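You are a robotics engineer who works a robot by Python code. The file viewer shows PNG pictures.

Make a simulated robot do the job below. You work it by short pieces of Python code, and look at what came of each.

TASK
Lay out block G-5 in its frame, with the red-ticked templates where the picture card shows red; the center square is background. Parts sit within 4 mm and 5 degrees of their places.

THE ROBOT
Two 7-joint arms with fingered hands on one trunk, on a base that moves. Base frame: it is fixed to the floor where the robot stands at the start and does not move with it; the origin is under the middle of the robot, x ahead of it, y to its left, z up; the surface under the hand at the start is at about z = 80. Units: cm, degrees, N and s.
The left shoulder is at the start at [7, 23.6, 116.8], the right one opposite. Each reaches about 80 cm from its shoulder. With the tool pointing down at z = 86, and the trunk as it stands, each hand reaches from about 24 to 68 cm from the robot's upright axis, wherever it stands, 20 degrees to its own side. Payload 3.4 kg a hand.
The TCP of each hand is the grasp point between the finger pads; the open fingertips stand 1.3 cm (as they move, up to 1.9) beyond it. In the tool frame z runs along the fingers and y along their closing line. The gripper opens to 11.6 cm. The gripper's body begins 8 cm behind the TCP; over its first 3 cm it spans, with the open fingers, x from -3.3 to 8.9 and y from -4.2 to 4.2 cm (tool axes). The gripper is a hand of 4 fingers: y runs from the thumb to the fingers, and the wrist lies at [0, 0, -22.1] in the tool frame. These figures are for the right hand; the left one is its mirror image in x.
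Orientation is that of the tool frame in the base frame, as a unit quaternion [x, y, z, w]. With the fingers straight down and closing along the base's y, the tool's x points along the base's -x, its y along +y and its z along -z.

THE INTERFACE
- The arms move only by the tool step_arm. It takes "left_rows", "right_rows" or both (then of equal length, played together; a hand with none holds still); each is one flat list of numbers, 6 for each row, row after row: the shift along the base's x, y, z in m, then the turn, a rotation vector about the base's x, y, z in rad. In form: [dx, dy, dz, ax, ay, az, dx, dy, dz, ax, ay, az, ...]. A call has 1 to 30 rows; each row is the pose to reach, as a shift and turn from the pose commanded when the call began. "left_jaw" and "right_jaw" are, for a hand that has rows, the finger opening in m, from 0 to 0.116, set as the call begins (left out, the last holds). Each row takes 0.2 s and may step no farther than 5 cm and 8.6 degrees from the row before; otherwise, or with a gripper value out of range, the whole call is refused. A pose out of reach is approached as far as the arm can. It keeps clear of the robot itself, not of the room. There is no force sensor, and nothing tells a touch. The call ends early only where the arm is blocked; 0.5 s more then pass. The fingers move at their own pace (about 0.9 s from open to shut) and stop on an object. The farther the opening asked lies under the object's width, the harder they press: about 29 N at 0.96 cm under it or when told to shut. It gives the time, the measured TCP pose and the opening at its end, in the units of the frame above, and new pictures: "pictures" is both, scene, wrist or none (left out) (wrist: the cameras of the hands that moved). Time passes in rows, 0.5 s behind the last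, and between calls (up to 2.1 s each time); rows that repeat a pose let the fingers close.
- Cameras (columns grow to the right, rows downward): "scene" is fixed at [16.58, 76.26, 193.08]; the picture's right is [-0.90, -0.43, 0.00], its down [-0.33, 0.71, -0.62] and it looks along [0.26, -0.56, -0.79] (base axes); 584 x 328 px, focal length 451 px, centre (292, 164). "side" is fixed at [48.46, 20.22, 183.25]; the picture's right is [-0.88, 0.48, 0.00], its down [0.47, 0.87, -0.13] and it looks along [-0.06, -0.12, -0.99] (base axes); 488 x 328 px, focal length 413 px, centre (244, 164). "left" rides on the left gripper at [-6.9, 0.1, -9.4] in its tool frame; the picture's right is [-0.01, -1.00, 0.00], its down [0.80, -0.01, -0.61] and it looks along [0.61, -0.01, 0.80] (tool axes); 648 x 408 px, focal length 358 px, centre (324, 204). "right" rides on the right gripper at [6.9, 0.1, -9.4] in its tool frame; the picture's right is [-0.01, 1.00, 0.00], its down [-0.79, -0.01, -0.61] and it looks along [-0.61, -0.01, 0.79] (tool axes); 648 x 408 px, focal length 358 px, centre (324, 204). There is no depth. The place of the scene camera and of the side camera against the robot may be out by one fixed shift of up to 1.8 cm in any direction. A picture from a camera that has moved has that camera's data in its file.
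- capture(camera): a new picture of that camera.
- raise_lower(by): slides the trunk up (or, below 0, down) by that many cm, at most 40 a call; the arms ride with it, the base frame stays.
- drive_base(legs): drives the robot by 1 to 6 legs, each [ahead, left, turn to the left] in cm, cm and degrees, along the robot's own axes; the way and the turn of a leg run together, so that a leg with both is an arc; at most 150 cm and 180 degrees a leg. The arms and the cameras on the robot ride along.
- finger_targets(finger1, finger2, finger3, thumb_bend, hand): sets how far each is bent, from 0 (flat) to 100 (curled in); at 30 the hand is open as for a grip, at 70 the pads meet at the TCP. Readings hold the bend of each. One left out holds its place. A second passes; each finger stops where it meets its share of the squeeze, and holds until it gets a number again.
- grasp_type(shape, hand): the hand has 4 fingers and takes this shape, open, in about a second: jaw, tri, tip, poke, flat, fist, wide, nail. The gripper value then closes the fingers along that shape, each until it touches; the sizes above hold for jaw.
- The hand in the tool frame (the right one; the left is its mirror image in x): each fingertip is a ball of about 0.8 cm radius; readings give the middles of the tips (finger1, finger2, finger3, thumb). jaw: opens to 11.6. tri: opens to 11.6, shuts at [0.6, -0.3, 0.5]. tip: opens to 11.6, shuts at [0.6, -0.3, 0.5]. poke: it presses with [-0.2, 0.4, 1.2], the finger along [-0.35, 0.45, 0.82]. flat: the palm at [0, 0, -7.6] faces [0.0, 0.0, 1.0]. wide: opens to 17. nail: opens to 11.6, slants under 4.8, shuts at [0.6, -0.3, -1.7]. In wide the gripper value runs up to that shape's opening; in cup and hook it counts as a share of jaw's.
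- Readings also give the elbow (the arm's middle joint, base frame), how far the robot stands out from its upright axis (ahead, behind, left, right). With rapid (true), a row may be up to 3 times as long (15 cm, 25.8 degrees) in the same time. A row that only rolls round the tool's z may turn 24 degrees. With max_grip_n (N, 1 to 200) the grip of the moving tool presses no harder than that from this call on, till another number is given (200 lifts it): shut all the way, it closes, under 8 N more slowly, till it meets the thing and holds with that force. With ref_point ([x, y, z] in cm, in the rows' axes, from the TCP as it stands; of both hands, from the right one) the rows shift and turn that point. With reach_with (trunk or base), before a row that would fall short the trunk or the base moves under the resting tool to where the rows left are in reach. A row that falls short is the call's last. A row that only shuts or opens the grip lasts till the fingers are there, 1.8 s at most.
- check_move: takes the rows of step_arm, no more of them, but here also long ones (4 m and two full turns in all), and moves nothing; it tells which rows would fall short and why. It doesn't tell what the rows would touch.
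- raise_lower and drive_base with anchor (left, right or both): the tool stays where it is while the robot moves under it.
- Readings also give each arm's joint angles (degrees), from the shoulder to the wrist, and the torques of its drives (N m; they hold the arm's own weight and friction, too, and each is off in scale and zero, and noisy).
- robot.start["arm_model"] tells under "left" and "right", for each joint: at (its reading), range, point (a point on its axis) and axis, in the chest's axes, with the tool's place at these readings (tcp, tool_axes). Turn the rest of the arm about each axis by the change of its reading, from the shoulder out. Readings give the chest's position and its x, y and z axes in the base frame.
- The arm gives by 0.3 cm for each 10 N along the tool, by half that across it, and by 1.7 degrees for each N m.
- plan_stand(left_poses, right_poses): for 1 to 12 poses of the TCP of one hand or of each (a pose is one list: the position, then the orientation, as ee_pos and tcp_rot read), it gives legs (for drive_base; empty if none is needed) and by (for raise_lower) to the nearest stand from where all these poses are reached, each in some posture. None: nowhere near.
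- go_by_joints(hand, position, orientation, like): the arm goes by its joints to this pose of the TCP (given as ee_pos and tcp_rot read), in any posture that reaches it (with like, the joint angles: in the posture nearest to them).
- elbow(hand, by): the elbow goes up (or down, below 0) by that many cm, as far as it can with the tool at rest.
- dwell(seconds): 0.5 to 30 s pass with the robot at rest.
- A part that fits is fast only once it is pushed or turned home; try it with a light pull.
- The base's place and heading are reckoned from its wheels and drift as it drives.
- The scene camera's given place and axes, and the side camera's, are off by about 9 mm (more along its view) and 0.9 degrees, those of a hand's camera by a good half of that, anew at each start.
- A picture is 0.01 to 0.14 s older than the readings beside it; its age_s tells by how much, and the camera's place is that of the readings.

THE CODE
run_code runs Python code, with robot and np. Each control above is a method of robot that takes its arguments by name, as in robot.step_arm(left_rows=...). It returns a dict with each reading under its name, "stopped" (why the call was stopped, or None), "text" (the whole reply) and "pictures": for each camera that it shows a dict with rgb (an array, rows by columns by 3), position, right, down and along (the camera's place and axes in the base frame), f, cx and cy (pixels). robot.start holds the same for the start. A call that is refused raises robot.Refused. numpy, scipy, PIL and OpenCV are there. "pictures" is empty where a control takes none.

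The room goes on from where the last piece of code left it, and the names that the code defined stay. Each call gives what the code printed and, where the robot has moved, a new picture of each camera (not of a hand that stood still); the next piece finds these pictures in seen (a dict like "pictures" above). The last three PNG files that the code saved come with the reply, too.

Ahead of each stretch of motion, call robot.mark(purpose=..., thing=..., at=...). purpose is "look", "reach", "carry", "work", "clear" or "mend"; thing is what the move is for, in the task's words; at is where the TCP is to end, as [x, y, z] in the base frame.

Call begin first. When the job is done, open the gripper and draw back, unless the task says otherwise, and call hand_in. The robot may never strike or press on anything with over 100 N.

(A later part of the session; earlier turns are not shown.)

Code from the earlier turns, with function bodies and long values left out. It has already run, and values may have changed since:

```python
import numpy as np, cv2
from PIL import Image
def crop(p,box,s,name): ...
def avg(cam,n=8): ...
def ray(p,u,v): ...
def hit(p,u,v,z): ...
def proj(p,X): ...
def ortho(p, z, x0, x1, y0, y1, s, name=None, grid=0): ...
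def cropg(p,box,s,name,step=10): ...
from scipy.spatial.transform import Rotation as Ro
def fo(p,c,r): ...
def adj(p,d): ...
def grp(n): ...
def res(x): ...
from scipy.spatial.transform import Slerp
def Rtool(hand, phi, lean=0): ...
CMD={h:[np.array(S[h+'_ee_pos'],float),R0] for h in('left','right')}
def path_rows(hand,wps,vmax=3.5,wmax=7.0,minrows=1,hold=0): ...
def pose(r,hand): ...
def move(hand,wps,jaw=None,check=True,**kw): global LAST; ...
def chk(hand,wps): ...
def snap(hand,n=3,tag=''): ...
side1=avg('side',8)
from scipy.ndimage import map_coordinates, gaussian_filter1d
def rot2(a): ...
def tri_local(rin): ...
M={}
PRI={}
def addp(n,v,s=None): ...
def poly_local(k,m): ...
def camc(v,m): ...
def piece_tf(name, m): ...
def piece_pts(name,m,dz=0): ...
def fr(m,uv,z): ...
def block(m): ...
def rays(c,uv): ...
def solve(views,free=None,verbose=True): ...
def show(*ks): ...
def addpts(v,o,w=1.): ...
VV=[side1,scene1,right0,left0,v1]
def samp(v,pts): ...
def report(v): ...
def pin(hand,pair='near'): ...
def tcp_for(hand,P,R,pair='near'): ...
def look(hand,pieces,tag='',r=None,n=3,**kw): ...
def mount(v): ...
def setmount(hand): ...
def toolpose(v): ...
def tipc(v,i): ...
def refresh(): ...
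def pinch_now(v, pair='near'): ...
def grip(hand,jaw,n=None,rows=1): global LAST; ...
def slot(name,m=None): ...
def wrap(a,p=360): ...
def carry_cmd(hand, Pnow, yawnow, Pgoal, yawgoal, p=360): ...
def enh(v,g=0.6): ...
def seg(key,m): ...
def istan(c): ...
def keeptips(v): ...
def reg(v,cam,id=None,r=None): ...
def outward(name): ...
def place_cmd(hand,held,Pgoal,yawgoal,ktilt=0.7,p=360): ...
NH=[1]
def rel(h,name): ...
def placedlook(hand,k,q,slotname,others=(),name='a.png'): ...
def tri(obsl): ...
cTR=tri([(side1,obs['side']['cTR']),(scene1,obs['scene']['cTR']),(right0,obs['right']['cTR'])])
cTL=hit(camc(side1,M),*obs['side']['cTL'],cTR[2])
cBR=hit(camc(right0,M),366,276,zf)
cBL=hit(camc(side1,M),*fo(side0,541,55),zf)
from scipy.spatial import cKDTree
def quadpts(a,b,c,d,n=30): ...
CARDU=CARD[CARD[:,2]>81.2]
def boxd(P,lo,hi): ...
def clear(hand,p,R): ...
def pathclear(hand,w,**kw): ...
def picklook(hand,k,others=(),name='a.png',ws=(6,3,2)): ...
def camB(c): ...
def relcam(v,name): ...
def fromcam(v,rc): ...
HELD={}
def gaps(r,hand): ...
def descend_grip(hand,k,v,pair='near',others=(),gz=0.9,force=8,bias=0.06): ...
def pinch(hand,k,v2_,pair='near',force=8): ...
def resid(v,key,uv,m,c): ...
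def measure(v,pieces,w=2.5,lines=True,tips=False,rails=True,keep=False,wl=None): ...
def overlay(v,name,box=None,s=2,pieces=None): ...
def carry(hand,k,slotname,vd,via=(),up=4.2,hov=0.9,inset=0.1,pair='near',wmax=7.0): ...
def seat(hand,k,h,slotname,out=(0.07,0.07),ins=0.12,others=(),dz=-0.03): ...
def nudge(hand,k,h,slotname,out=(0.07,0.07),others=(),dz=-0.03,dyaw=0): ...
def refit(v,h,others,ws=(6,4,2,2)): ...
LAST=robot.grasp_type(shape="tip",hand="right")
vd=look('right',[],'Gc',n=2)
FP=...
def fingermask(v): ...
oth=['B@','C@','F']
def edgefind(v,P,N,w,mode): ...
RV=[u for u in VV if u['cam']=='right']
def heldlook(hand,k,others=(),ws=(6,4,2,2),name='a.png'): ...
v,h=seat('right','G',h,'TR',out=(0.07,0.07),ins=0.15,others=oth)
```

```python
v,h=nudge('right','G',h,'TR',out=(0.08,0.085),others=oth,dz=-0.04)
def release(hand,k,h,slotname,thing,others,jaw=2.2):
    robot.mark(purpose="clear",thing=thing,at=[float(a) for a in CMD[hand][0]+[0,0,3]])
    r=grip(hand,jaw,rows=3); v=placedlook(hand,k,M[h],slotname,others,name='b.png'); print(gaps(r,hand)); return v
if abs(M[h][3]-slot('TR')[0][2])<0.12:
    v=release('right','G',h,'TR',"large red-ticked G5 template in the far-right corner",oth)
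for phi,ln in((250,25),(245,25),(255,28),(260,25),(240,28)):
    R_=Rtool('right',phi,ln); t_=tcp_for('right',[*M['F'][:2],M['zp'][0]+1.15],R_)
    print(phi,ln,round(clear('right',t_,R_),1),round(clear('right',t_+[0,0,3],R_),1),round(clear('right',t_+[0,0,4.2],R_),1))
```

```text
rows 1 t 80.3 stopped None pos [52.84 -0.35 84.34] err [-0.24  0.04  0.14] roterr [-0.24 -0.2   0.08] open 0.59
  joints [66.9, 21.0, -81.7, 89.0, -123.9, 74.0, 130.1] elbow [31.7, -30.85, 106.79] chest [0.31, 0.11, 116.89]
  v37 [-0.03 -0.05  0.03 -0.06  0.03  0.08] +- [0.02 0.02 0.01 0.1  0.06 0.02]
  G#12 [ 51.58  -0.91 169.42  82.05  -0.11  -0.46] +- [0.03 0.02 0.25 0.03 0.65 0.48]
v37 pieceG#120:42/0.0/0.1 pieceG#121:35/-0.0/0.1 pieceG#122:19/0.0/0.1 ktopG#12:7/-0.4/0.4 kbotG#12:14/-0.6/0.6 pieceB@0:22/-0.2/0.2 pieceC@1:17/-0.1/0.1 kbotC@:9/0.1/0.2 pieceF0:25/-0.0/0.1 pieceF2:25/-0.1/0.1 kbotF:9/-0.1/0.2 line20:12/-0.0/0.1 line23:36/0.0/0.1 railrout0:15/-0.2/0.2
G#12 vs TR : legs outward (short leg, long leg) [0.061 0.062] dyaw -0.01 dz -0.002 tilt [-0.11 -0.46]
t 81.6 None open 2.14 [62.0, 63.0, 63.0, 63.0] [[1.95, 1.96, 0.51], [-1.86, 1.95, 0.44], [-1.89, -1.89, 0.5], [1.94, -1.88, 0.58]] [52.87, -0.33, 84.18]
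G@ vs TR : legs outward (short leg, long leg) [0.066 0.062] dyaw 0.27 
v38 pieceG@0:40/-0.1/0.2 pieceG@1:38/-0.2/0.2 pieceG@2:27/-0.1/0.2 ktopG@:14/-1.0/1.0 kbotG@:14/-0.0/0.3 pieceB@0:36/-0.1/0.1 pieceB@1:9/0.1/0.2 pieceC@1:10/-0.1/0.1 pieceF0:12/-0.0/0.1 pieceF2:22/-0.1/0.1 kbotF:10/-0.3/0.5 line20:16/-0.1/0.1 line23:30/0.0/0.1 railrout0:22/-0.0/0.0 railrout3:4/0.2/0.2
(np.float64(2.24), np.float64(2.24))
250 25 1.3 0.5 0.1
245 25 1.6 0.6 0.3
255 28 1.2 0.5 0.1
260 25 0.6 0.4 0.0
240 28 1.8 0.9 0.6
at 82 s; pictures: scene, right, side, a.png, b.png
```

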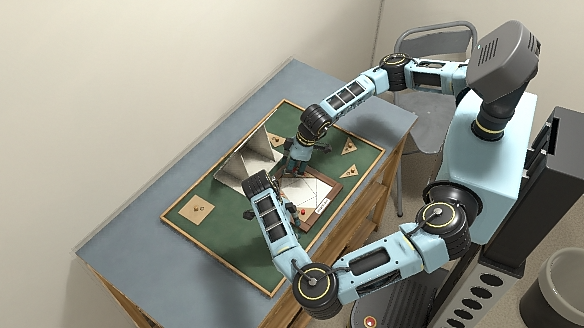

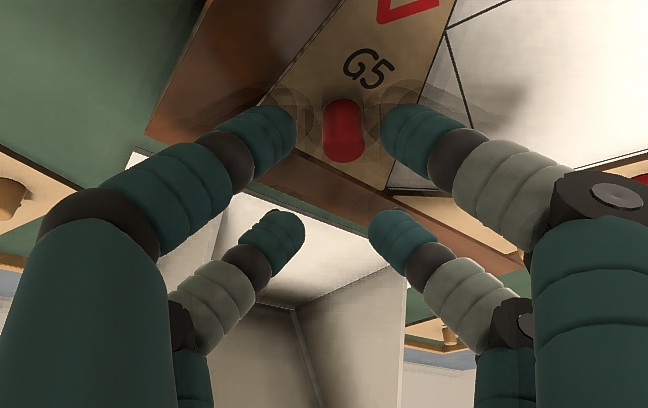

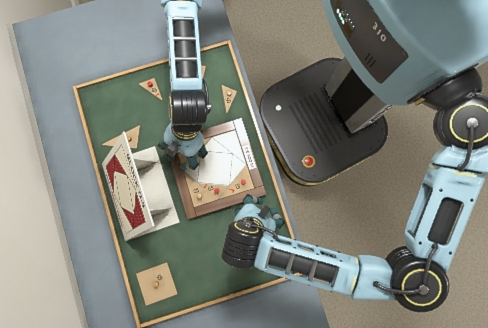

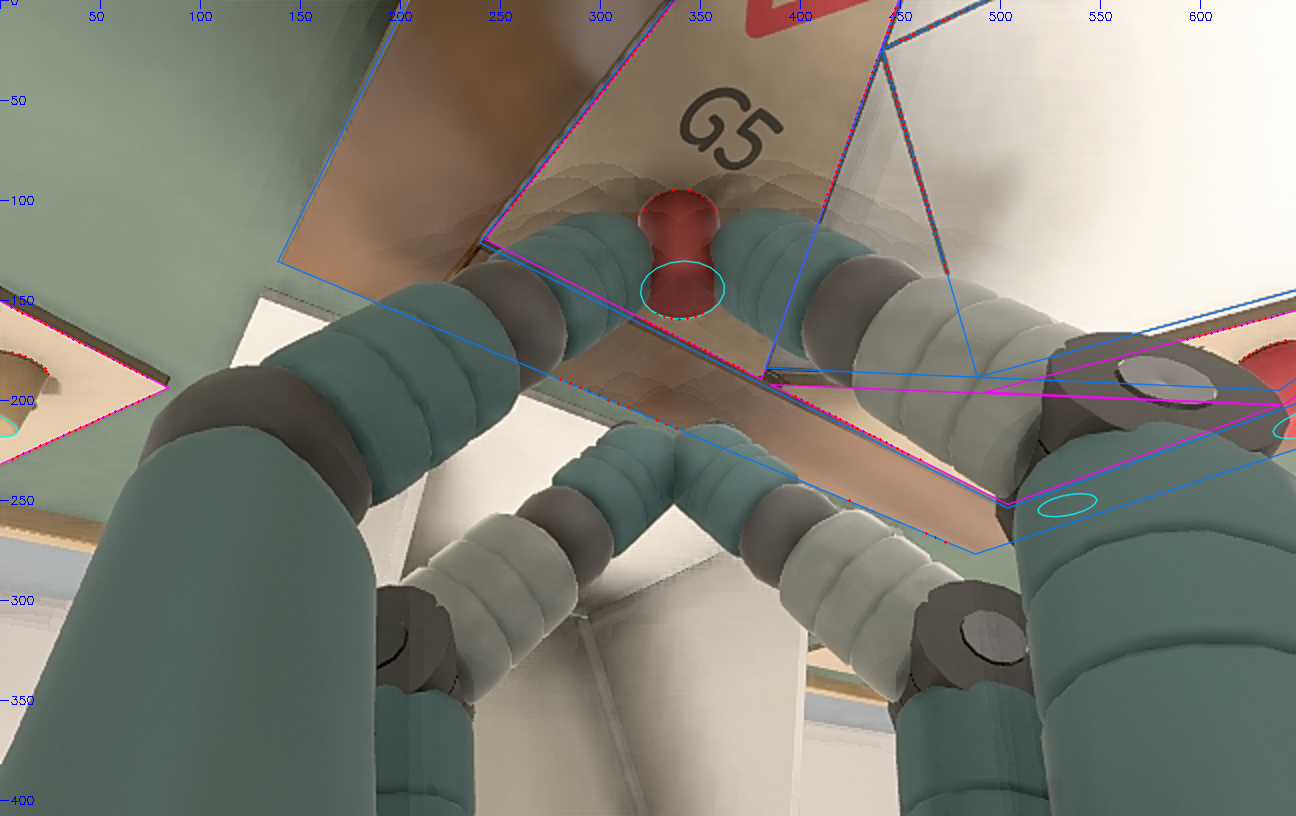

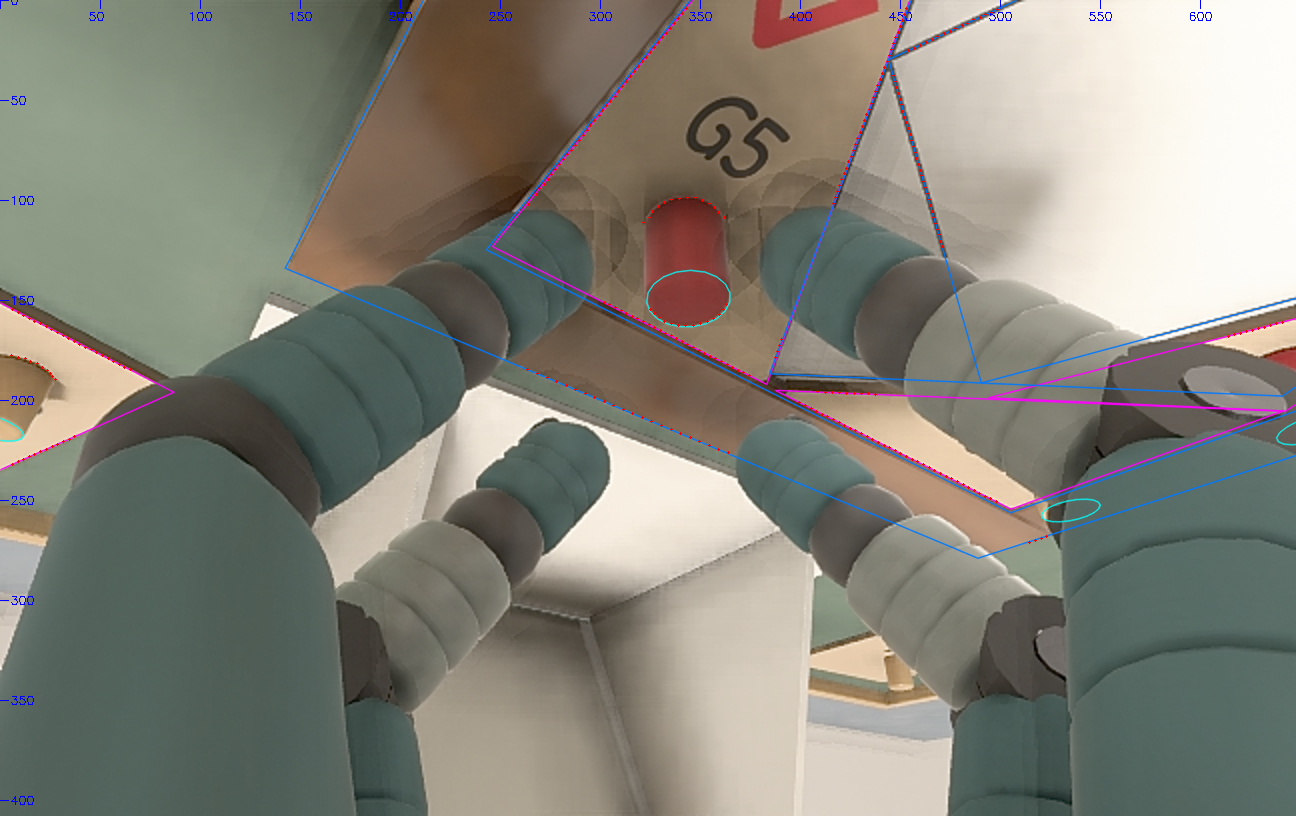

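```python
for phi in(190,200,210,220,230,240):
    row=[]
    for ln in(15,20,25,30,35):
        R_=Rtool('right',phi,ln); t_=tcp_for('right',[*M['F'][:2],M['zp'][0]+1.15],R_); ax=-R_.apply([0,0,1])
        row.append('%.1f/%.1f/%.1f'%(clear('right',t_,R_),clear('right',t_+[0,0,2.5],R_),clear('right',t_+2.5*ax/ax[2]+[0,0,0],R_)))
    print(phi,row)
# where the hand's parts are, against the fixed cameras
sc_=reg(avg('scene',4),'scene'); sd_=reg(avg('side',4),'side')
def boxedges(lo,hi):
    import itertools
    C=np.array(list(itertools.product(*zip(lo,hi)))); return [(a,b) for i,a in enumerate(C) for b in C[i+1:] if (a!=b).sum()==1]
p,R=pose(LAST,'right'); out=[]
for vv,box in((sc_,(250,80,360,200)),(sd_,(135,70,245,190))):
    im=cropg(vv,box,7,'c.png',20); c=camc(vv,M)
    for lo,hi in(([-3.3,-5.2,-19],[3.3,5.2,-2.5]),([3.3,-2,-14],[9.2,2,-8]),([-5.3,-1.6,-15],[-3.3,1.6,-10.5])):
        for a,b in boxedges(lo,hi):
            q=((proj(c,p+R.apply([a,b]))-box[:2])*7).astype(int); cv2.line(im,tuple(q[0]),tuple(q[1]),(255,255,0),1)
    for a,b in((cTR,cTL),(cTR,cBR),(cTL,cBL)):
        q=((proj(c,np.array([a,b]))-box[:2])*7).astype(int); cv2.line(im,tuple(q[0]),tuple(q[1]),(255,0,0),1)
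    out.append(im)
Image.fromarray(np.hstack(out)).save('c.png')
```

```text
190 ['0.0/0.0/0.0', '0.0/0.0/0.0', '1.1/0.1/1.1', '1.9/1.1/2.3', '2.1/1.4/2.6']
200 ['0.0/0.0/0.0', '0.3/0.0/0.3', '1.6/0.8/1.9', '1.8/1.4/2.5', '2.0/1.7/2.9']
210 ['0.0/0.0/0.0', '1.1/0.3/1.1', '1.5/1.4/2.3', '1.9/1.7/2.8', '2.2/1.8/3.2']
220 ['0.4/0.0/0.4', '0.7/1.1/1.7', '1.4/1.5/2.3', '2.1/1.7/3.1', '2.3/1.7/3.4']
230 ['0.0/0.6/1.1', '0.5/1.2/1.5', '1.5/1.4/2.4', '2.2/1.4/2.8', '2.2/1.5/3.2']
240 ['0.0/0.6/0.6', '0.7/0.9/1.4', '1.7/1.0/2.1', '1.8/1.0/2.4', '1.7/1.1/2.8']
at 82 s; pictures: c.png
```

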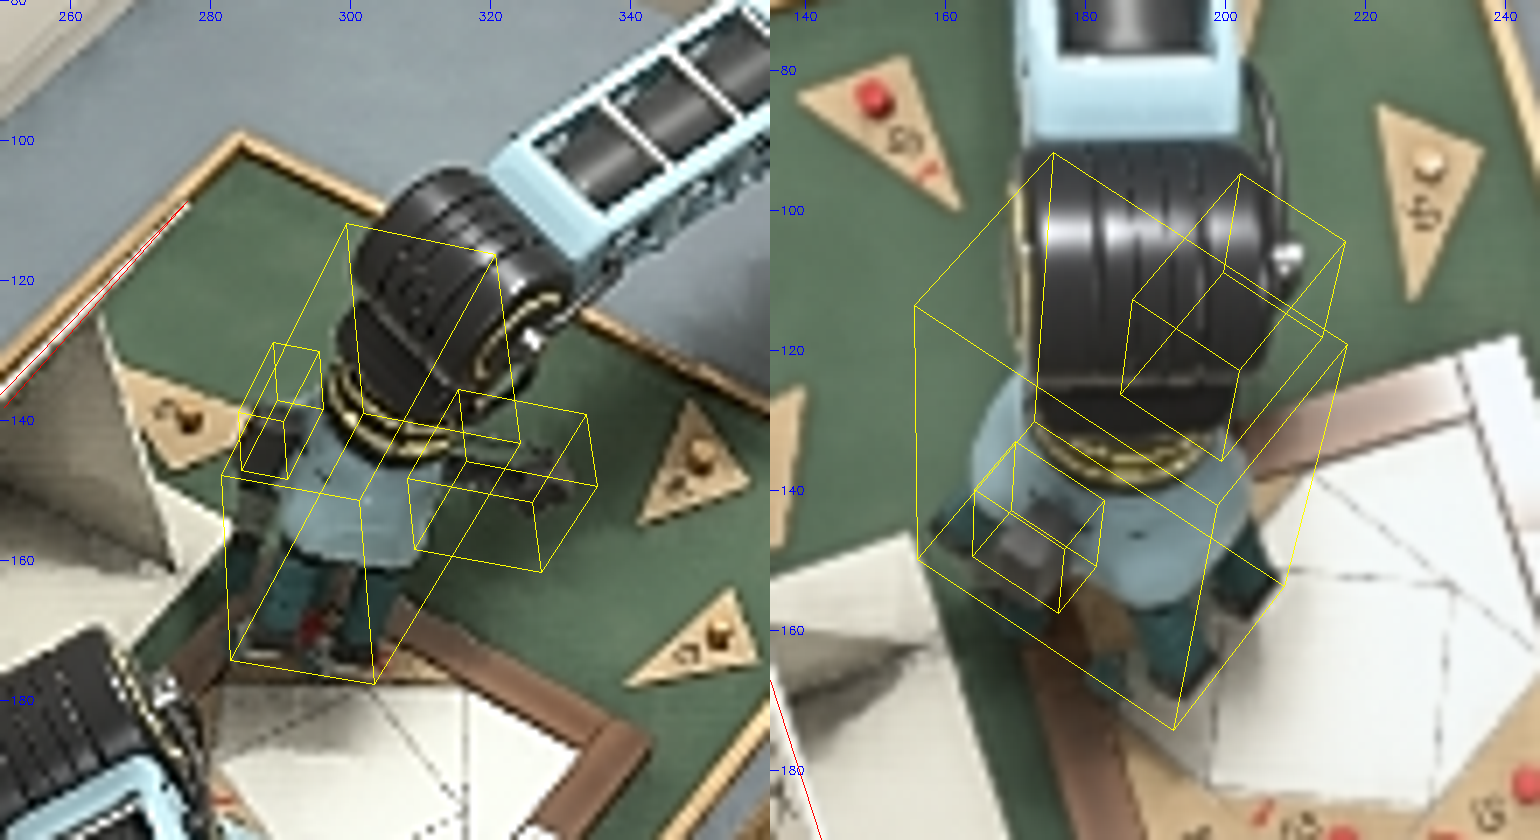

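```python
def clear(hand,p,R):
    P=R.inv().apply(CARDU-p)
    if hand=='left': P=P*[-1,1,1]
    return min(boxd(P,[-3.1,-5.2,-13],[3.1,5.2,-2.5]).min(),boxd(P,[-3.5,-3.8,-19],[3.5,3.8,-13]).min(),boxd(P,[-2.8,-3.5,-2.5],[2.8,3.5,1.3]).min(),boxd(P,[3.3,-2,-14],[9.2,2,-8]).min(),
               boxd(P,[-5.3,-1.6,-14],[-3.3,1.6,-9]).min(),(np.linalg.norm(P-[0,0,-22.1],axis=1)-5.5).min())
Rg=Rtool('right',222,30); tg=tcp_for('right',[*M['F'][:2],M['zp'][0]+1.15],Rg); ax=-Rg.apply([0,0,1]); t0,R_=CMD['right']
w=[(t0+[-0.5,-0.3,2.8],R_,2.0),(tg+[-7,-2,4.5],Rg,3.5),(tg+3.0*ax,Rg,2.2)]
pc=pathclear('right',w+[(tg,Rg,1)]); print(pc,chk('right',w+[(tg,Rg)]))
if pc.min()>1.7:
    robot.mark(purpose="reach",thing="large plain G5 template (right, beside the card)",at=[float(a) for a in tg])
    r=move('right',w,jaw=2.2); print(r['right_fingertips'])
    v=picklook('right','F',[],ws=(8,5,3,2))
```

```text
[2.8 3.3 3.2 3.8 4.8 5.5 4.8 3.9 3.  2.6 2.3 2.  1.9] every row is in reach
right fingertips at the last pose, as now bent (base frame): [[61.2, -9.7, 82.0], [63.6, -7.5, 83.9], [66.2, -10.4, 83.9], [63.7, -12.6, 82.0]]
rows 10 t 84.6 stopped None pos [ 62.38 -11.33  85.98] err [-0.27 -0.18 -0.01] roterr [-0.1   0.04 -0.04] open 2.14
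  joints [66.8, 34.4, -75.4, 77.8, -108.3, 56.9, 89.1] elbow [29.58, -36.74, 107.89] chest [0.29, 0.0, 116.85]
[[1.95, 1.96, 0.51], [-1.86, 1.95, 0.44], [-1.89, -1.89, 0.5], [1.94, -1.88, 0.58]]
  F [ 62.73 -11.08 -33.71] +- [0.01 0.   0.1 ]
  v39 [-0.12 -0.02  0.04 -0.01 -0.08 -0.05] +- [0.03 0.04 0.03 0.13 0.12 0.13]
moved [ 0. -0. -0.] pinch [ 61.45 -12.25  84.6 ]
v39 pieceF0:20/0.0/0.1 pieceF1:55/0.0/0.1 pieceF2:28/0.0/0.1 ktopF:14/0.3/0.3 kbotF:12/0.1/0.2
at 85 s; pictures: scene, right, side, a.png
```

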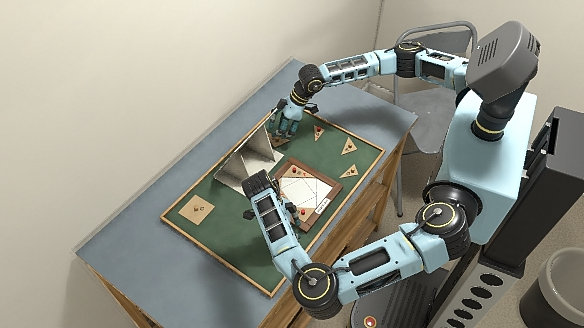

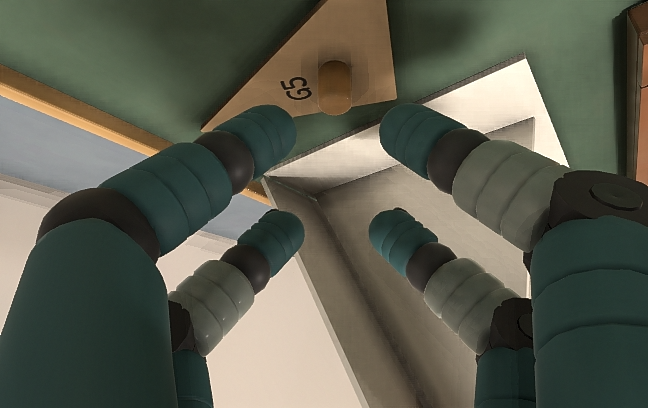

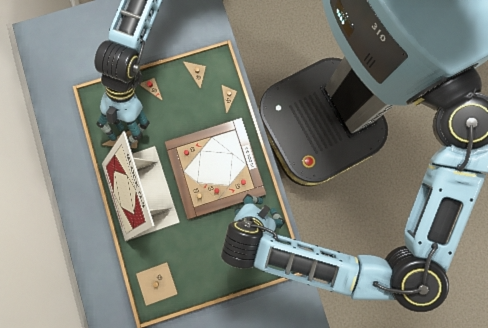

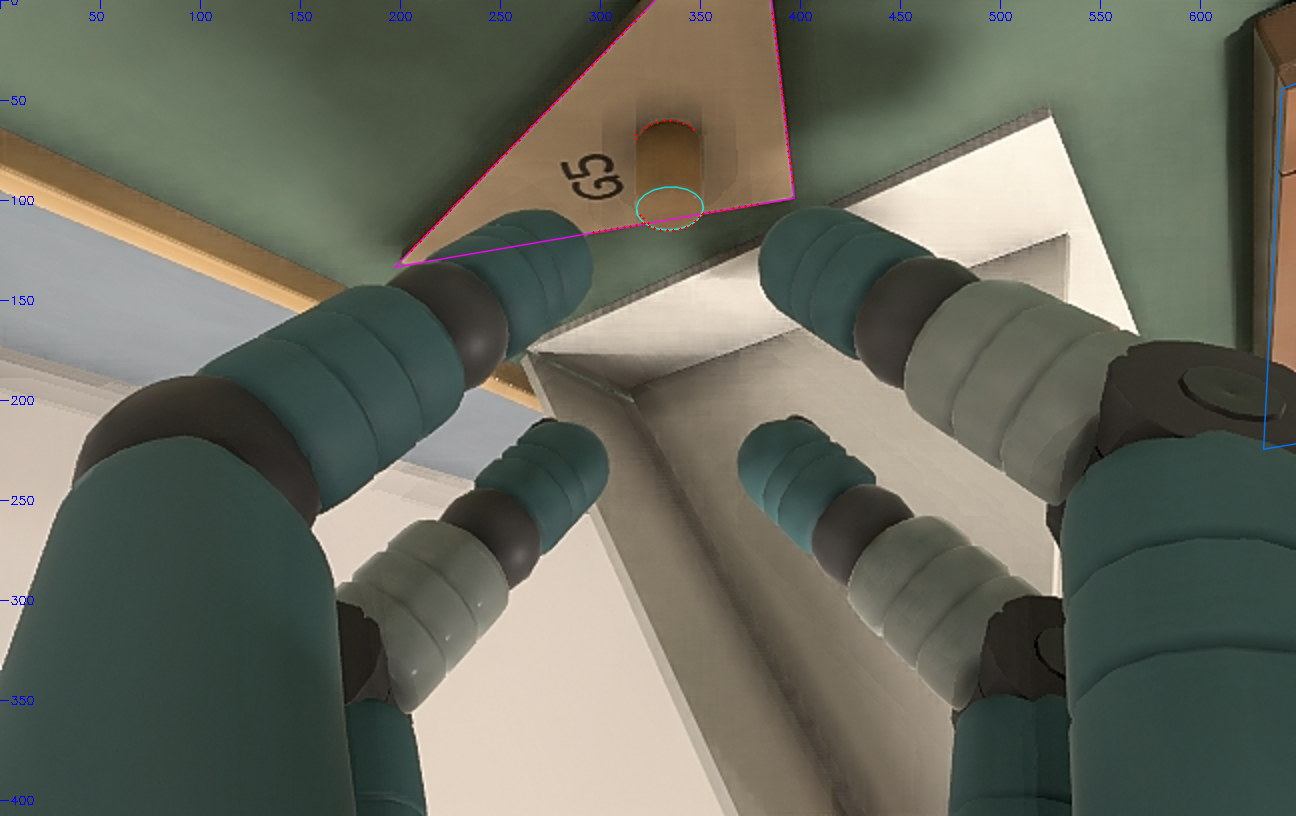

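```python
def descend_grip(hand,k,v,pair='near',others=(),gz=0.9,force=8,bias=0.06,straight=False,zr=(-0.08,0.2)):
    R=CMD[hand][1]; cd=R.apply([-1 if hand=='left' else 1,0,0]); cd[2]=0; cd/=np.linalg.norm(cd)
    goal=np.r_[M[k][:2],M['zp'][0]+gz]+bias*cd; t=CMD[hand][0]+goal-pinch_now(v,pair)-[0,0,0.08]
    d=t-CMD[hand][0]
    w=[(t,R,1.5)] if straight or np.linalg.norm(d[:2])<0.5 else [(t+[0,0,2],R,2.5),(t,R,1.5)]
    move(hand,w)
    v2_=look(hand,[],k,n=3); VV.append(v2_); refresh()
    for w_ in(8,5,3,2):
        measure(v2_,[k,*others],w=w_); solve([v2_],free=[v2_['id']])
    e=pinch_now(v2_,pair)-goal; n=sum(len(x[0]) for kk,x in v2_['meas'].items() if kk[0]=='piece' and kk[1]==k)
    print('pinch error',np.round(e,2),'edge pts',n); show(v2_['id']); report(v2_)
    if np.abs(e[:2]).max()<0.2 and zr[0]<e[2]<zr[1] and n>50:
        return v2_,pinch(hand,k,v2_,pair,force)
    overlay(enh(v2_,.8),'a.png'); return v2_,False
vd,ok=descend_grip('right','F',v,gz=1.12,bias=0.1,straight=True,zr=(-0.04,0.17)); print(ok)
```

```text
rows 4 t 85.8 stopped None pos [ 63.48 -10.15  83.22] err [-0.37 -0.11 -0.08] roterr [-0.04  0.19 -0.  ] open 2.14
  joints [65.3, 29.5, -76.1, 70.6, -108.9, 54.0, 86.8] elbow [30.42, -34.59, 106.65] chest [0.3, 0.02, 116.85]
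pinch error [-0.14  0.15 -0.08] edge pts 87
  v40 [-0.08 -0.06  0.14  0.05 -0.1   0.01] +- [0.02 0.03 0.02 0.13 0.12 0.13]
v40 pieceF0:10/-0.1/0.2 pieceF1:46/0.0/0.1 pieceF2:31/0.0/0.1 ktopF:14/0.5/0.5 kbotF:14/-0.5/0.5
False
at 86 s; pictures: scene, right, side, a.png
```

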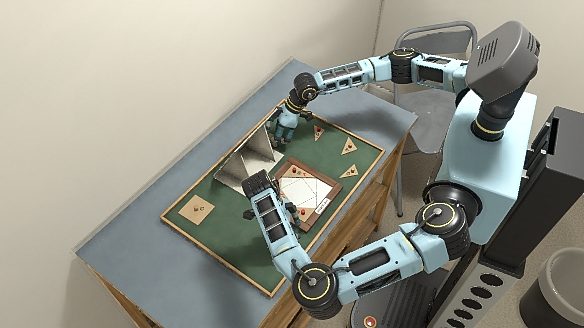

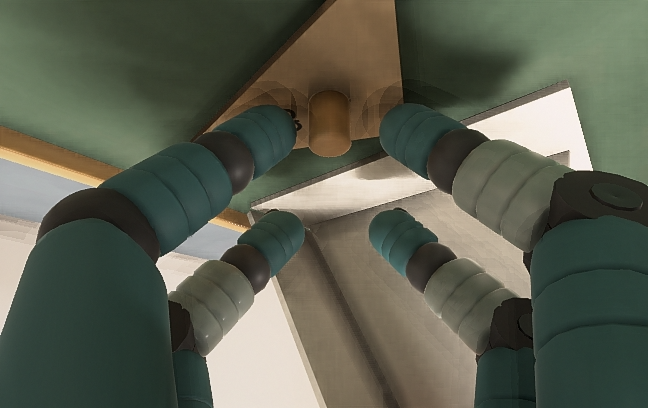

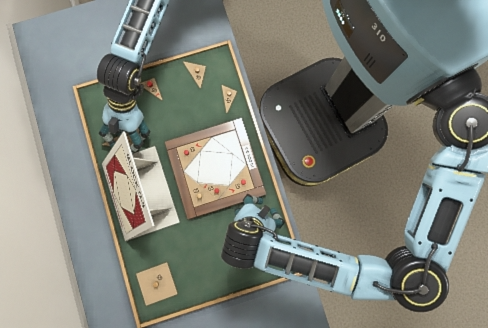

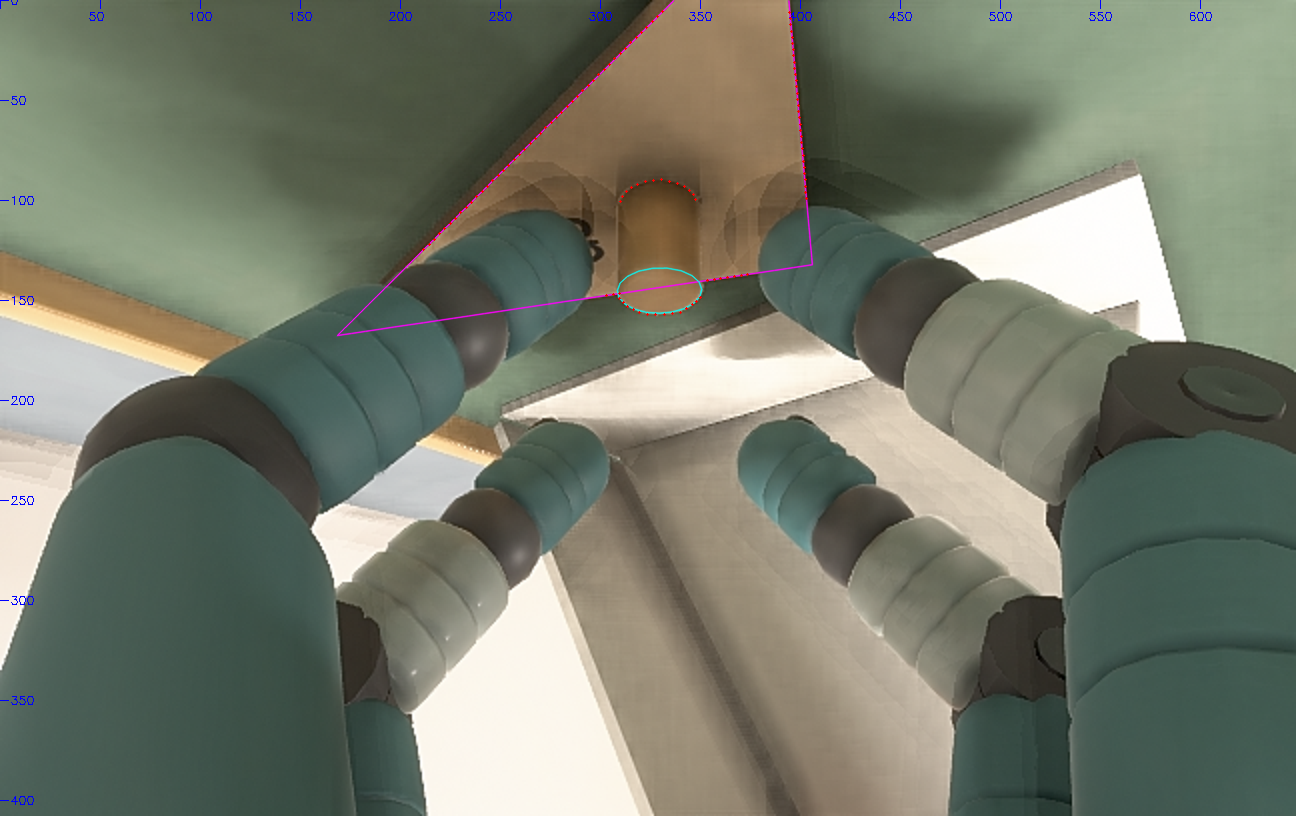

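```python
def trim_grip(hand,k,vd,pair='near',others=(),gz=1.15,bias=0.1,zr=(-0.07,0.17),extra=0.03):
    R=CMD[hand][1]; cd=R.apply([-1 if hand=='left' else 1,0,0]); cd[2]=0; cd/=np.linalg.norm(cd)
    goal=np.r_[M[k][:2],M['zp'][0]+gz]+bias*cd
    move(hand,[(CMD[hand][0]+goal-pinch_now(vd,pair)+[0,0,extra],R,0.5)])
    u=look(hand,[],k,n=3); VV.append(u); refresh()
    for w_ in(8,5,3,2):
        measure(u,[k,*others],w=w_); solve([u],free=[u['id']])
    e=pinch_now(u,pair)-goal; print('pinch error',np.round(e,2)); report(u)
    if np.abs(e[:2]).max()<0.2 and zr[0]<e[2]<zr[1]: return u,pinch(hand,k,u,pair)
    overlay(enh(u,.8),'a.png'); return u,False
vd,ok=trim_grip('right','F',vd); print(ok)
```

```text
rows 1 t 86.5 stopped None pos [ 63.77 -10.16  83.37] err [-0.22  0.03 -0.07] roterr [0.08 0.11 0.12] open 2.3
  joints [65.4, 29.3, -76.0, 70.0, -108.6, 54.0, 86.3] elbow [30.2, -34.68, 106.65] chest [0.3, 0.01, 116.84]
pinch error [ 0.08  0.03 -0.1 ]
v41 pieceF0:11/-0.0/0.1 pieceF1:44/0.0/0.1 pieceF2:31/0.0/0.1 ktopF:14/0.3/0.4 kbotF:12/-0.1/0.3
False
at 86 s; pictures: scene, side, a.png
```

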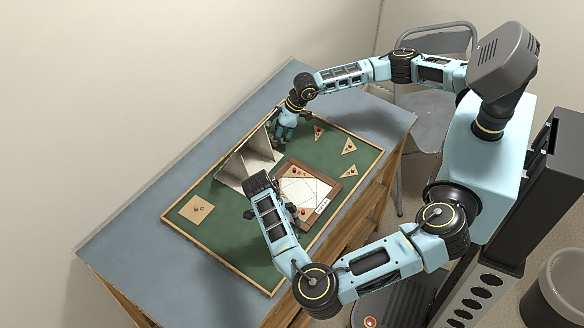

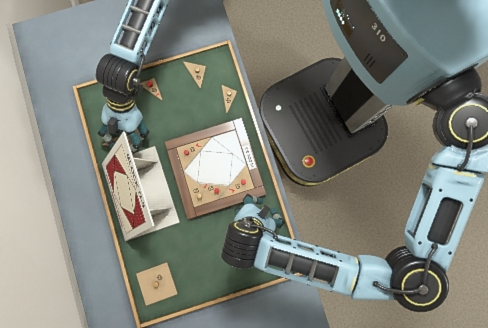

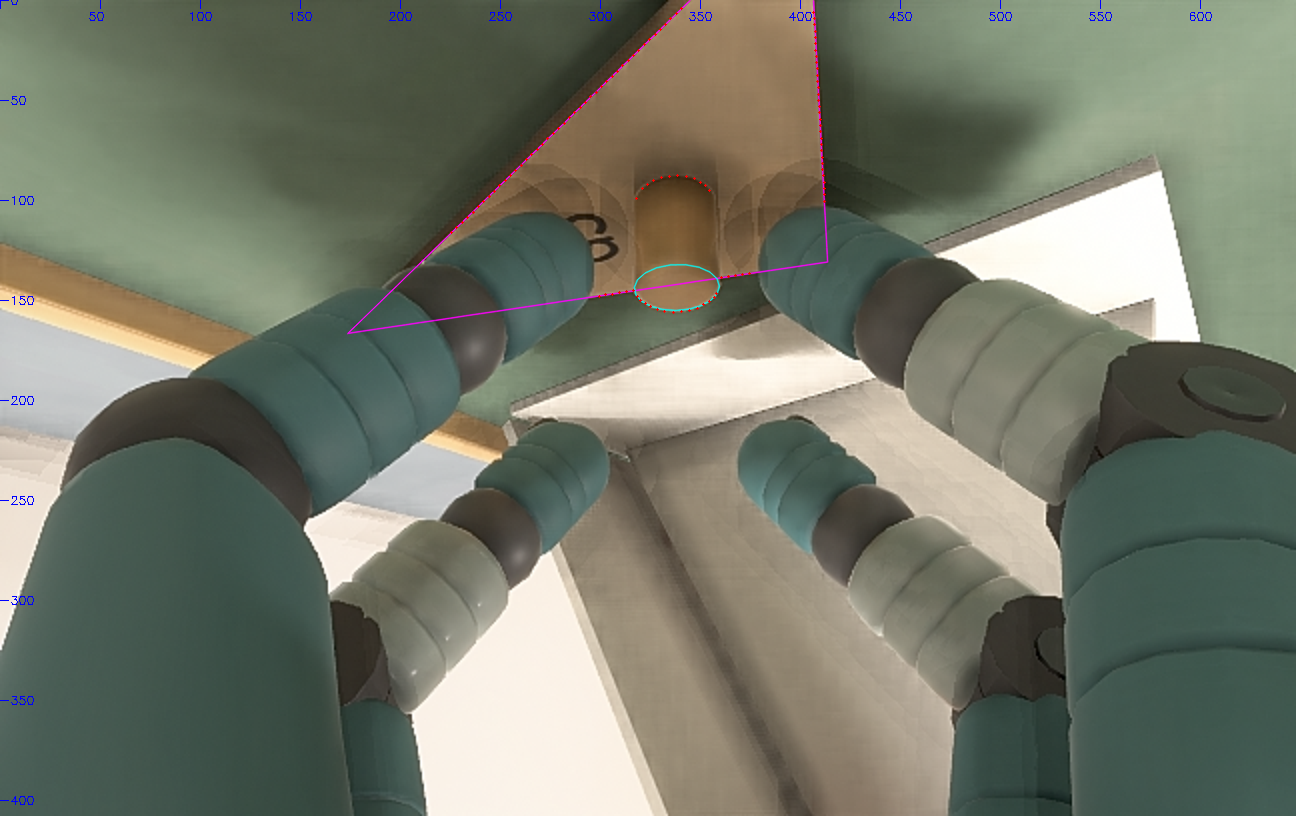

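```python
vd,ok=trim_grip('right','F',vd,gz=1.17,extra=0.03); print(ok)
```

```text
rows 1 t 87.1 stopped None pos [ 63.61 -10.28  83.46] err [-0.3  -0.06 -0.13] roterr [-0.04  0.19 -0.  ] open 2.13
  joints [65.5, 29.7, -76.0, 70.6, -108.7, 54.3, 86.6] elbow [30.26, -34.98, 107.14] chest [0.29, 0.01, 116.85]
pinch error [-0.01 -0.06  0.1 ]
v42 pieceF0:11/-0.0/0.2 pieceF1:45/0.0/0.0 pieceF2:30/0.0/0.1 ktopF:14/0.1/0.3 kbotF:13/-0.3/0.3
t 88.6 None open 0.25 [66.0, 71.0, 71.0, 69.0] [[1.94, 1.3, 0.46], [-1.82, 0.61, 0.39], [-1.89, -0.62, 0.38], [1.92, -0.93, 0.44]] [63.58, -10.29, 83.45]
gaps near, far (np.float64(0.63), np.float64(-0.37))
True
at 89 s; pictures: scene, right, side, a.png
```

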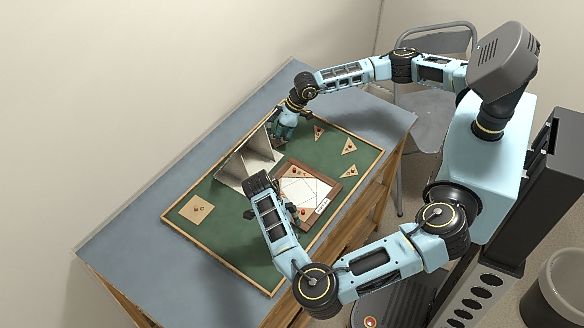

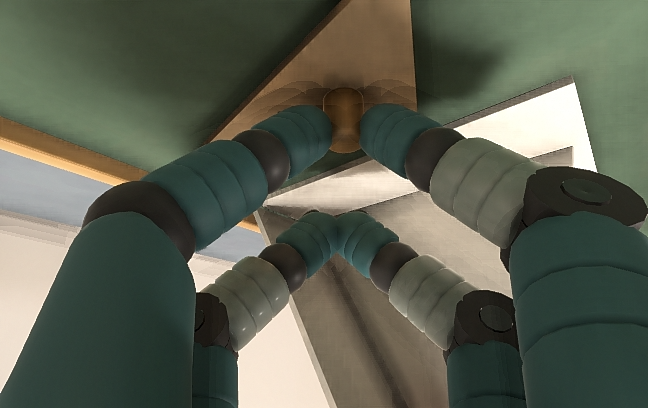

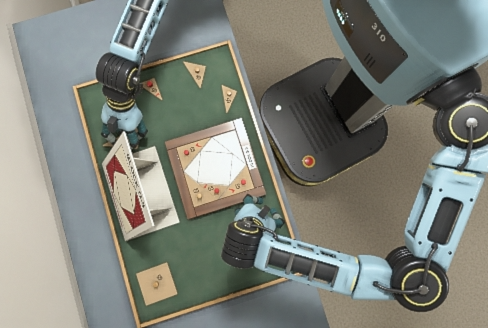

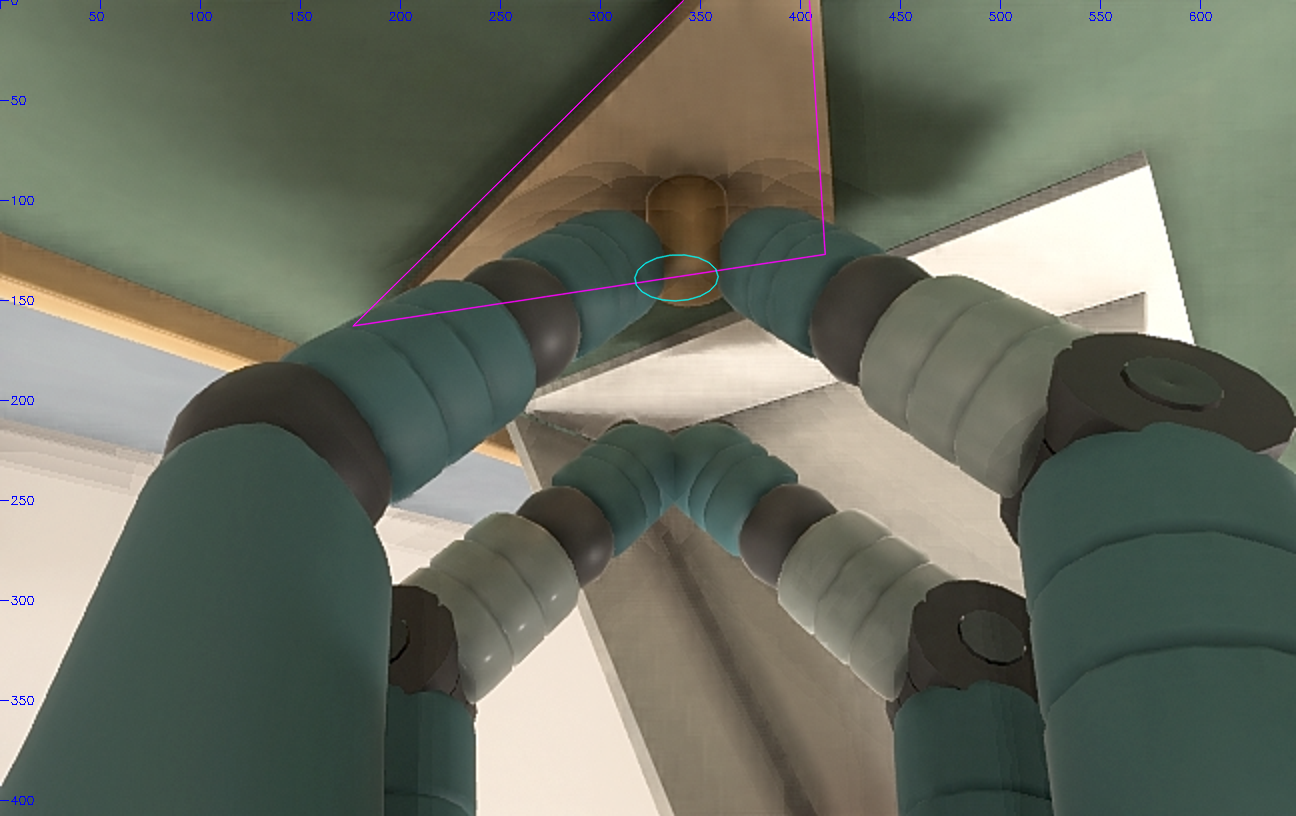

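```python
KD=cKDTree(CARDU)
def carry(hand,k,slotname,vd,via=(),up=4.2,hov=0.9,inset=0.1,pair='near',wmax=7.0,lift=(0,0)):
    # refit the piece as gripped
    u=look(hand,[],k,n=2); 
    for kk in('position','right','down','along'): u[kk]=vd[kk]
    M[u['id']]=M[vd['id']].copy(); kg=k[0]+'g'; addp(kg,M[k],[.5,.5,5])
    for w_ in(8,5,3,2): measure(u,[kg],w=w_,lines=False,rails=False); solve([u],free=[kg])
    print('shift in grip',np.round(M[kg]-M[k],2)); k=kg
    HELD[hand]=relcam(u,k); Pg,yg=slot(slotname); p=90 if slotname=='C' else 360
    o=outward(slotname) if slotname!='C' else np.zeros(3)
    t0,Rg=CMD[hand]; t,R=carry_cmd(hand,np.r_[M[k][:2],M['zp']],M[k][2],Pg-inset*o+[0,0,hov],yg,p)
    sl=Slerp([0,1],Ro.concatenate([Rg,R])); a=t0+[*lift,up]; b=np.r_[t[:2],a[2]]
    w=[(a+(b-a)*x[0]+np.array(x[1]),sl(x[2] if len(x)>2 else x[0]),3.5) for x in via]+[(b,R,3.5),(t,R,1.6)]
    full=[(a,Rg,2)]+w; pc=pathclear(hand,full); c_=chk(hand,full)
    V=Rg.inv().apply(piece_pts(k,M)-t0); Z=path_rows(hand,full)
    pp=min(KD.query(t0+100*z[:3]+(Ro.from_rotvec(z[3:])*Rg).apply(V))[0].min() for z in Z)
    print('card clearance hand %.1f piece %.1f'%(pc.min(),pp),c_.split('\n')[0])
    if not c_.startswith('every') or pc.min()<1.5 or pp<1.2: print(pc,c_); return None
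    r=move(hand,[(t0+[lift[0]*.15,lift[1]*.15,0.8],Rg,0.8),(t0+(a-t0)*0.88,Rg,1.8)]); g=gaps(r,hand); print('gaps',g)
    if g[0 if pair=='near' else 1]<0.3: print('LOST'); return None
    r=move(hand,w,wmax=wmax); print('gaps',gaps(r,hand)); return r
robot.mark(purpose="carry",thing="large plain G5 template to the near-right corner of the frame",at=[float(a) for a in tcp_for('right',slot('BR')[0]+[0,0,1.2],Rtool('right',335,30))])
r=carry('right','F','BR',vd,via=[(0.4,[-1,-3,0],0.3)],up=4.4,lift=(-1.9,-1.7))
oth=['D@','C@','G@','J']
if r: v,h=heldlook('right','F',oth); rel(h,'BR')
```

```text
shift in grip [-0.05  0.22  1.22]
card clearance hand 2.1 piece 4.8 every row is in reach
rows 5 t 90.1 stopped None pos [ 62.   -11.74  87.52] err [-0.24 -0.03  0.06] roterr [0.08 0.11 0.12] open 0.25
  joints [67.5, 36.3, -74.5, 80.7, -108.1, 58.7, 90.0] elbow [29.4, -37.41, 108.31] chest [0.29, 0.01, 116.84]
gaps (np.float64(0.63), np.float64(-0.37))
rows 19 t 95.2 stopped None pos [39.43  2.05 85.63] err [-0.36 -0.11 -0.05] roterr [-0.05  0.11 -0.11] open 0.24
  joints [67.8, 15.5, -81.1, 78.0, -81.5, 89.6, -3.3] elbow [32.43, -28.01, 106.76] chest [0.37, 0.03, 116.78]
gaps (np.float64(0.63), np.float64(-0.37))
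  v45 [-0.1  -0.06  0.04  0.02 -0.14  0.11] +- [0.01 0.02 0.01 0.1  0.05 0.04]
  F#13 [40.42  1.38 78.9  82.97  0.35  0.17] +- [0.04 0.01 0.26 0.03 0.58 0.91]
v45 pieceF#131:38/-0.0/0.1 pieceF#132:30/-0.0/0.1 ktopF#13:7/0.1/0.1 kbotF#13:14/0.6/0.6 pieceD@0:10/0.1/0.1 pieceD@1:55/0.2/0.2 pieceD@2:32/-0.1/0.1 ktopD@:13/0.2/0.4 kbotD@:14/0.0/0.2 pieceJ0:18/-0.1/0.2 pieceJ1:12/0.0/0.1 line11:56/0.2/0.2 line20:22/-0.2/0.3 line21:59/0.0/0.1 railrout1:28/-1.6/1.6 railrout3:14/0.1/0.1
F#13 vs BR : legs outward (short leg, long leg) [-0.139  0.341] dyaw -0.54 dz 0.918 tilt [0.35 0.17]
at 95 s; pictures: scene, right, side, a.png
```

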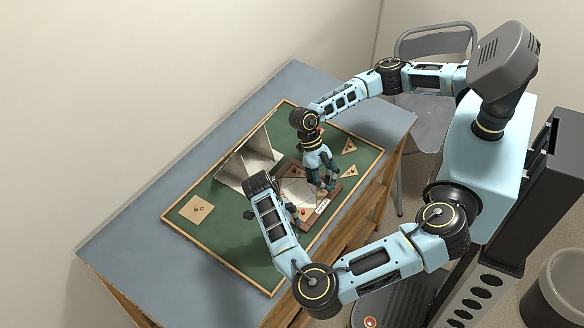

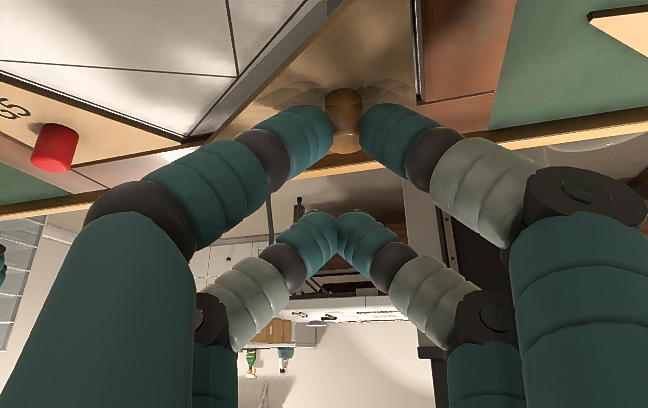

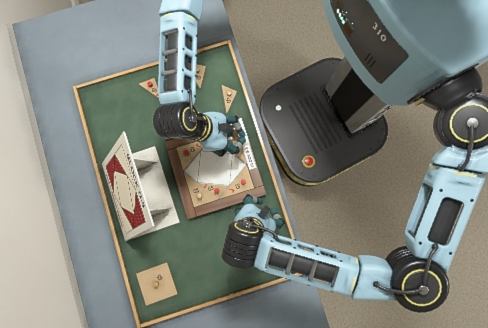

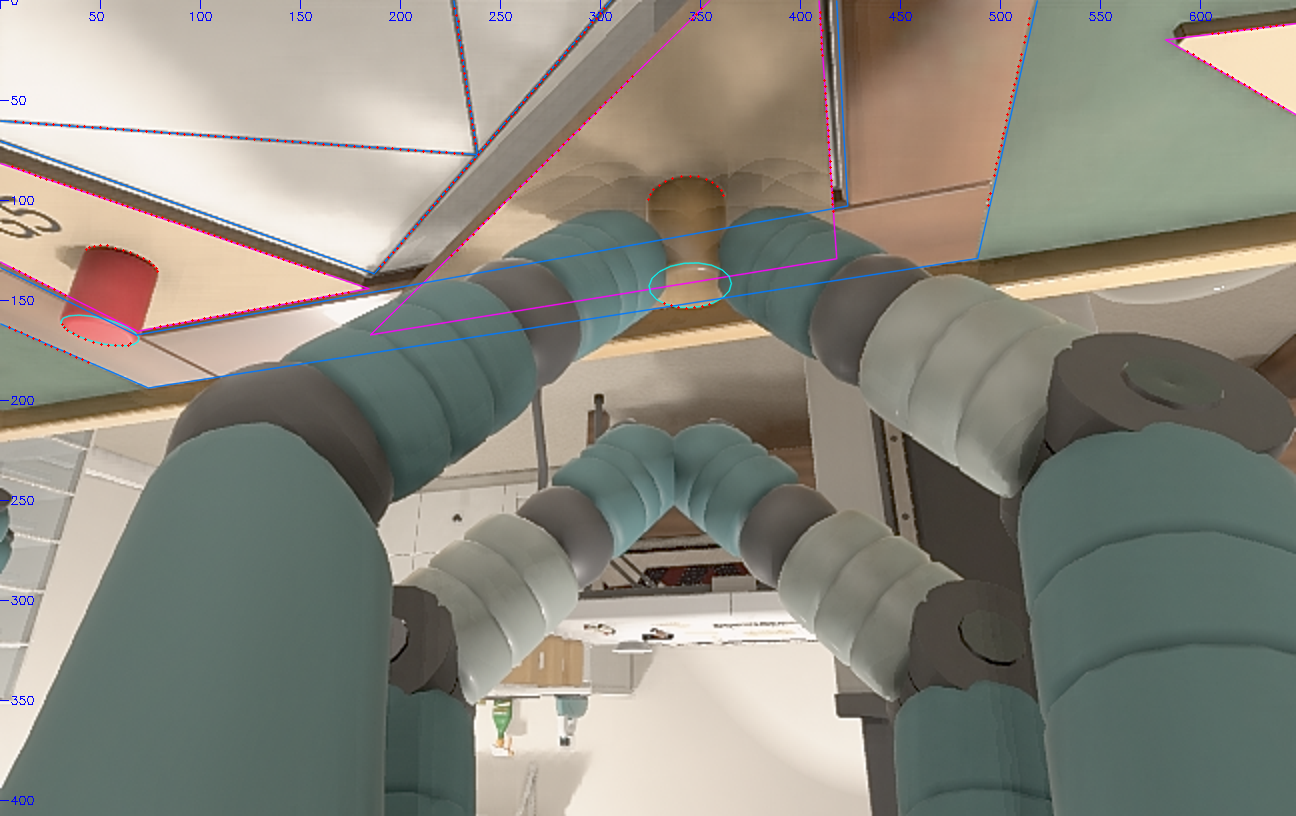

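```python
def seat(hand,k,h,slotname,out=(0.07,0.07),ins=0.12,others=(),dz=-0.03):
    Pg,yg=slot(slotname); p=90 if slotname=='C' else 360
    o=outward(slotname) if slotname!='C' else np.zeros(3); G_=Pg+np.r_[rot2(yg)@[-out[0],out[1]],0]
    t0,R1=place_cmd(hand,h,G_-(ins+0.07)*o+[0,0,0.62],yg,p=p)
    t1,R1=place_cmd(hand,h,G_-(ins+0.07)*o+[0,0,0.10],yg,p=p); t2,_=place_cmd(hand,h,G_+[0,0,dz],yg,p=p)
    w=[(t1,R1,0.5),(t2,R1,0.2)]
    if np.linalg.norm((t0-CMD[hand][0])[:2])>0.25: w=[(t0,R1,0.5)]+w
    move(hand,w)
    v,h=heldlook(hand,k,others); rel(h,slotname); return v,h
v,h=seat('right','F',h,'BR',out=(0.06,0.03),ins=0.2,others=oth)
overlay(enh(v),'b.png',(170,0,450,200),5)
```

```text
rows 6 t 96.6 stopped None pos [39.93  1.84 84.74] err [-0.12 -0.08  0.01] roterr [-0.09 -0.07 -0.12] open 0.24
  joints [67.4, 15.0, -81.7, 76.5, -82.2, 89.3, -4.8] elbow [32.26, -28.08, 106.75] chest [0.37, 0.03, 116.79]
  v46 [-0.12  0.04 -0.    0.05 -0.21  0.1 ] +- [0.01 0.02 0.01 0.09 0.06 0.03]
  F#14 [40.77  1.17 79.37 82.06  0.45 -0.04] +- [0.04 0.01 0.27 0.03 0.57 0.9 ]
v46 pieceF#141:47/-0.0/0.0 pieceF#142:33/-0.0/0.1 ktopF#14:6/0.2/0.3 kbotF#14:14/0.1/0.3 pieceD@0:8/0.1/0.1 pieceD@1:51/0.2/0.2 pieceD@2:7/-0.1/0.1 ktopD@:14/0.4/0.7 kbotD@:14/0.1/0.2 pieceJ0:19/-0.1/0.1 pieceJ1:13/-0.0/0.1 line20:32/-0.1/0.3 line21:59/0.1/0.1 railrout1:39/-1.3/1.3 railrout2:11/0.3/0.3 railrout3:12/0.0/0.1
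F#14 vs BR : legs outward (short leg, long leg) [ 0.003 -0.036] dyaw -0.06 dz 0.007 tilt [ 0.45 -0.04]
at 97 s; pictures: scene, right, side, a.png, b.png
```

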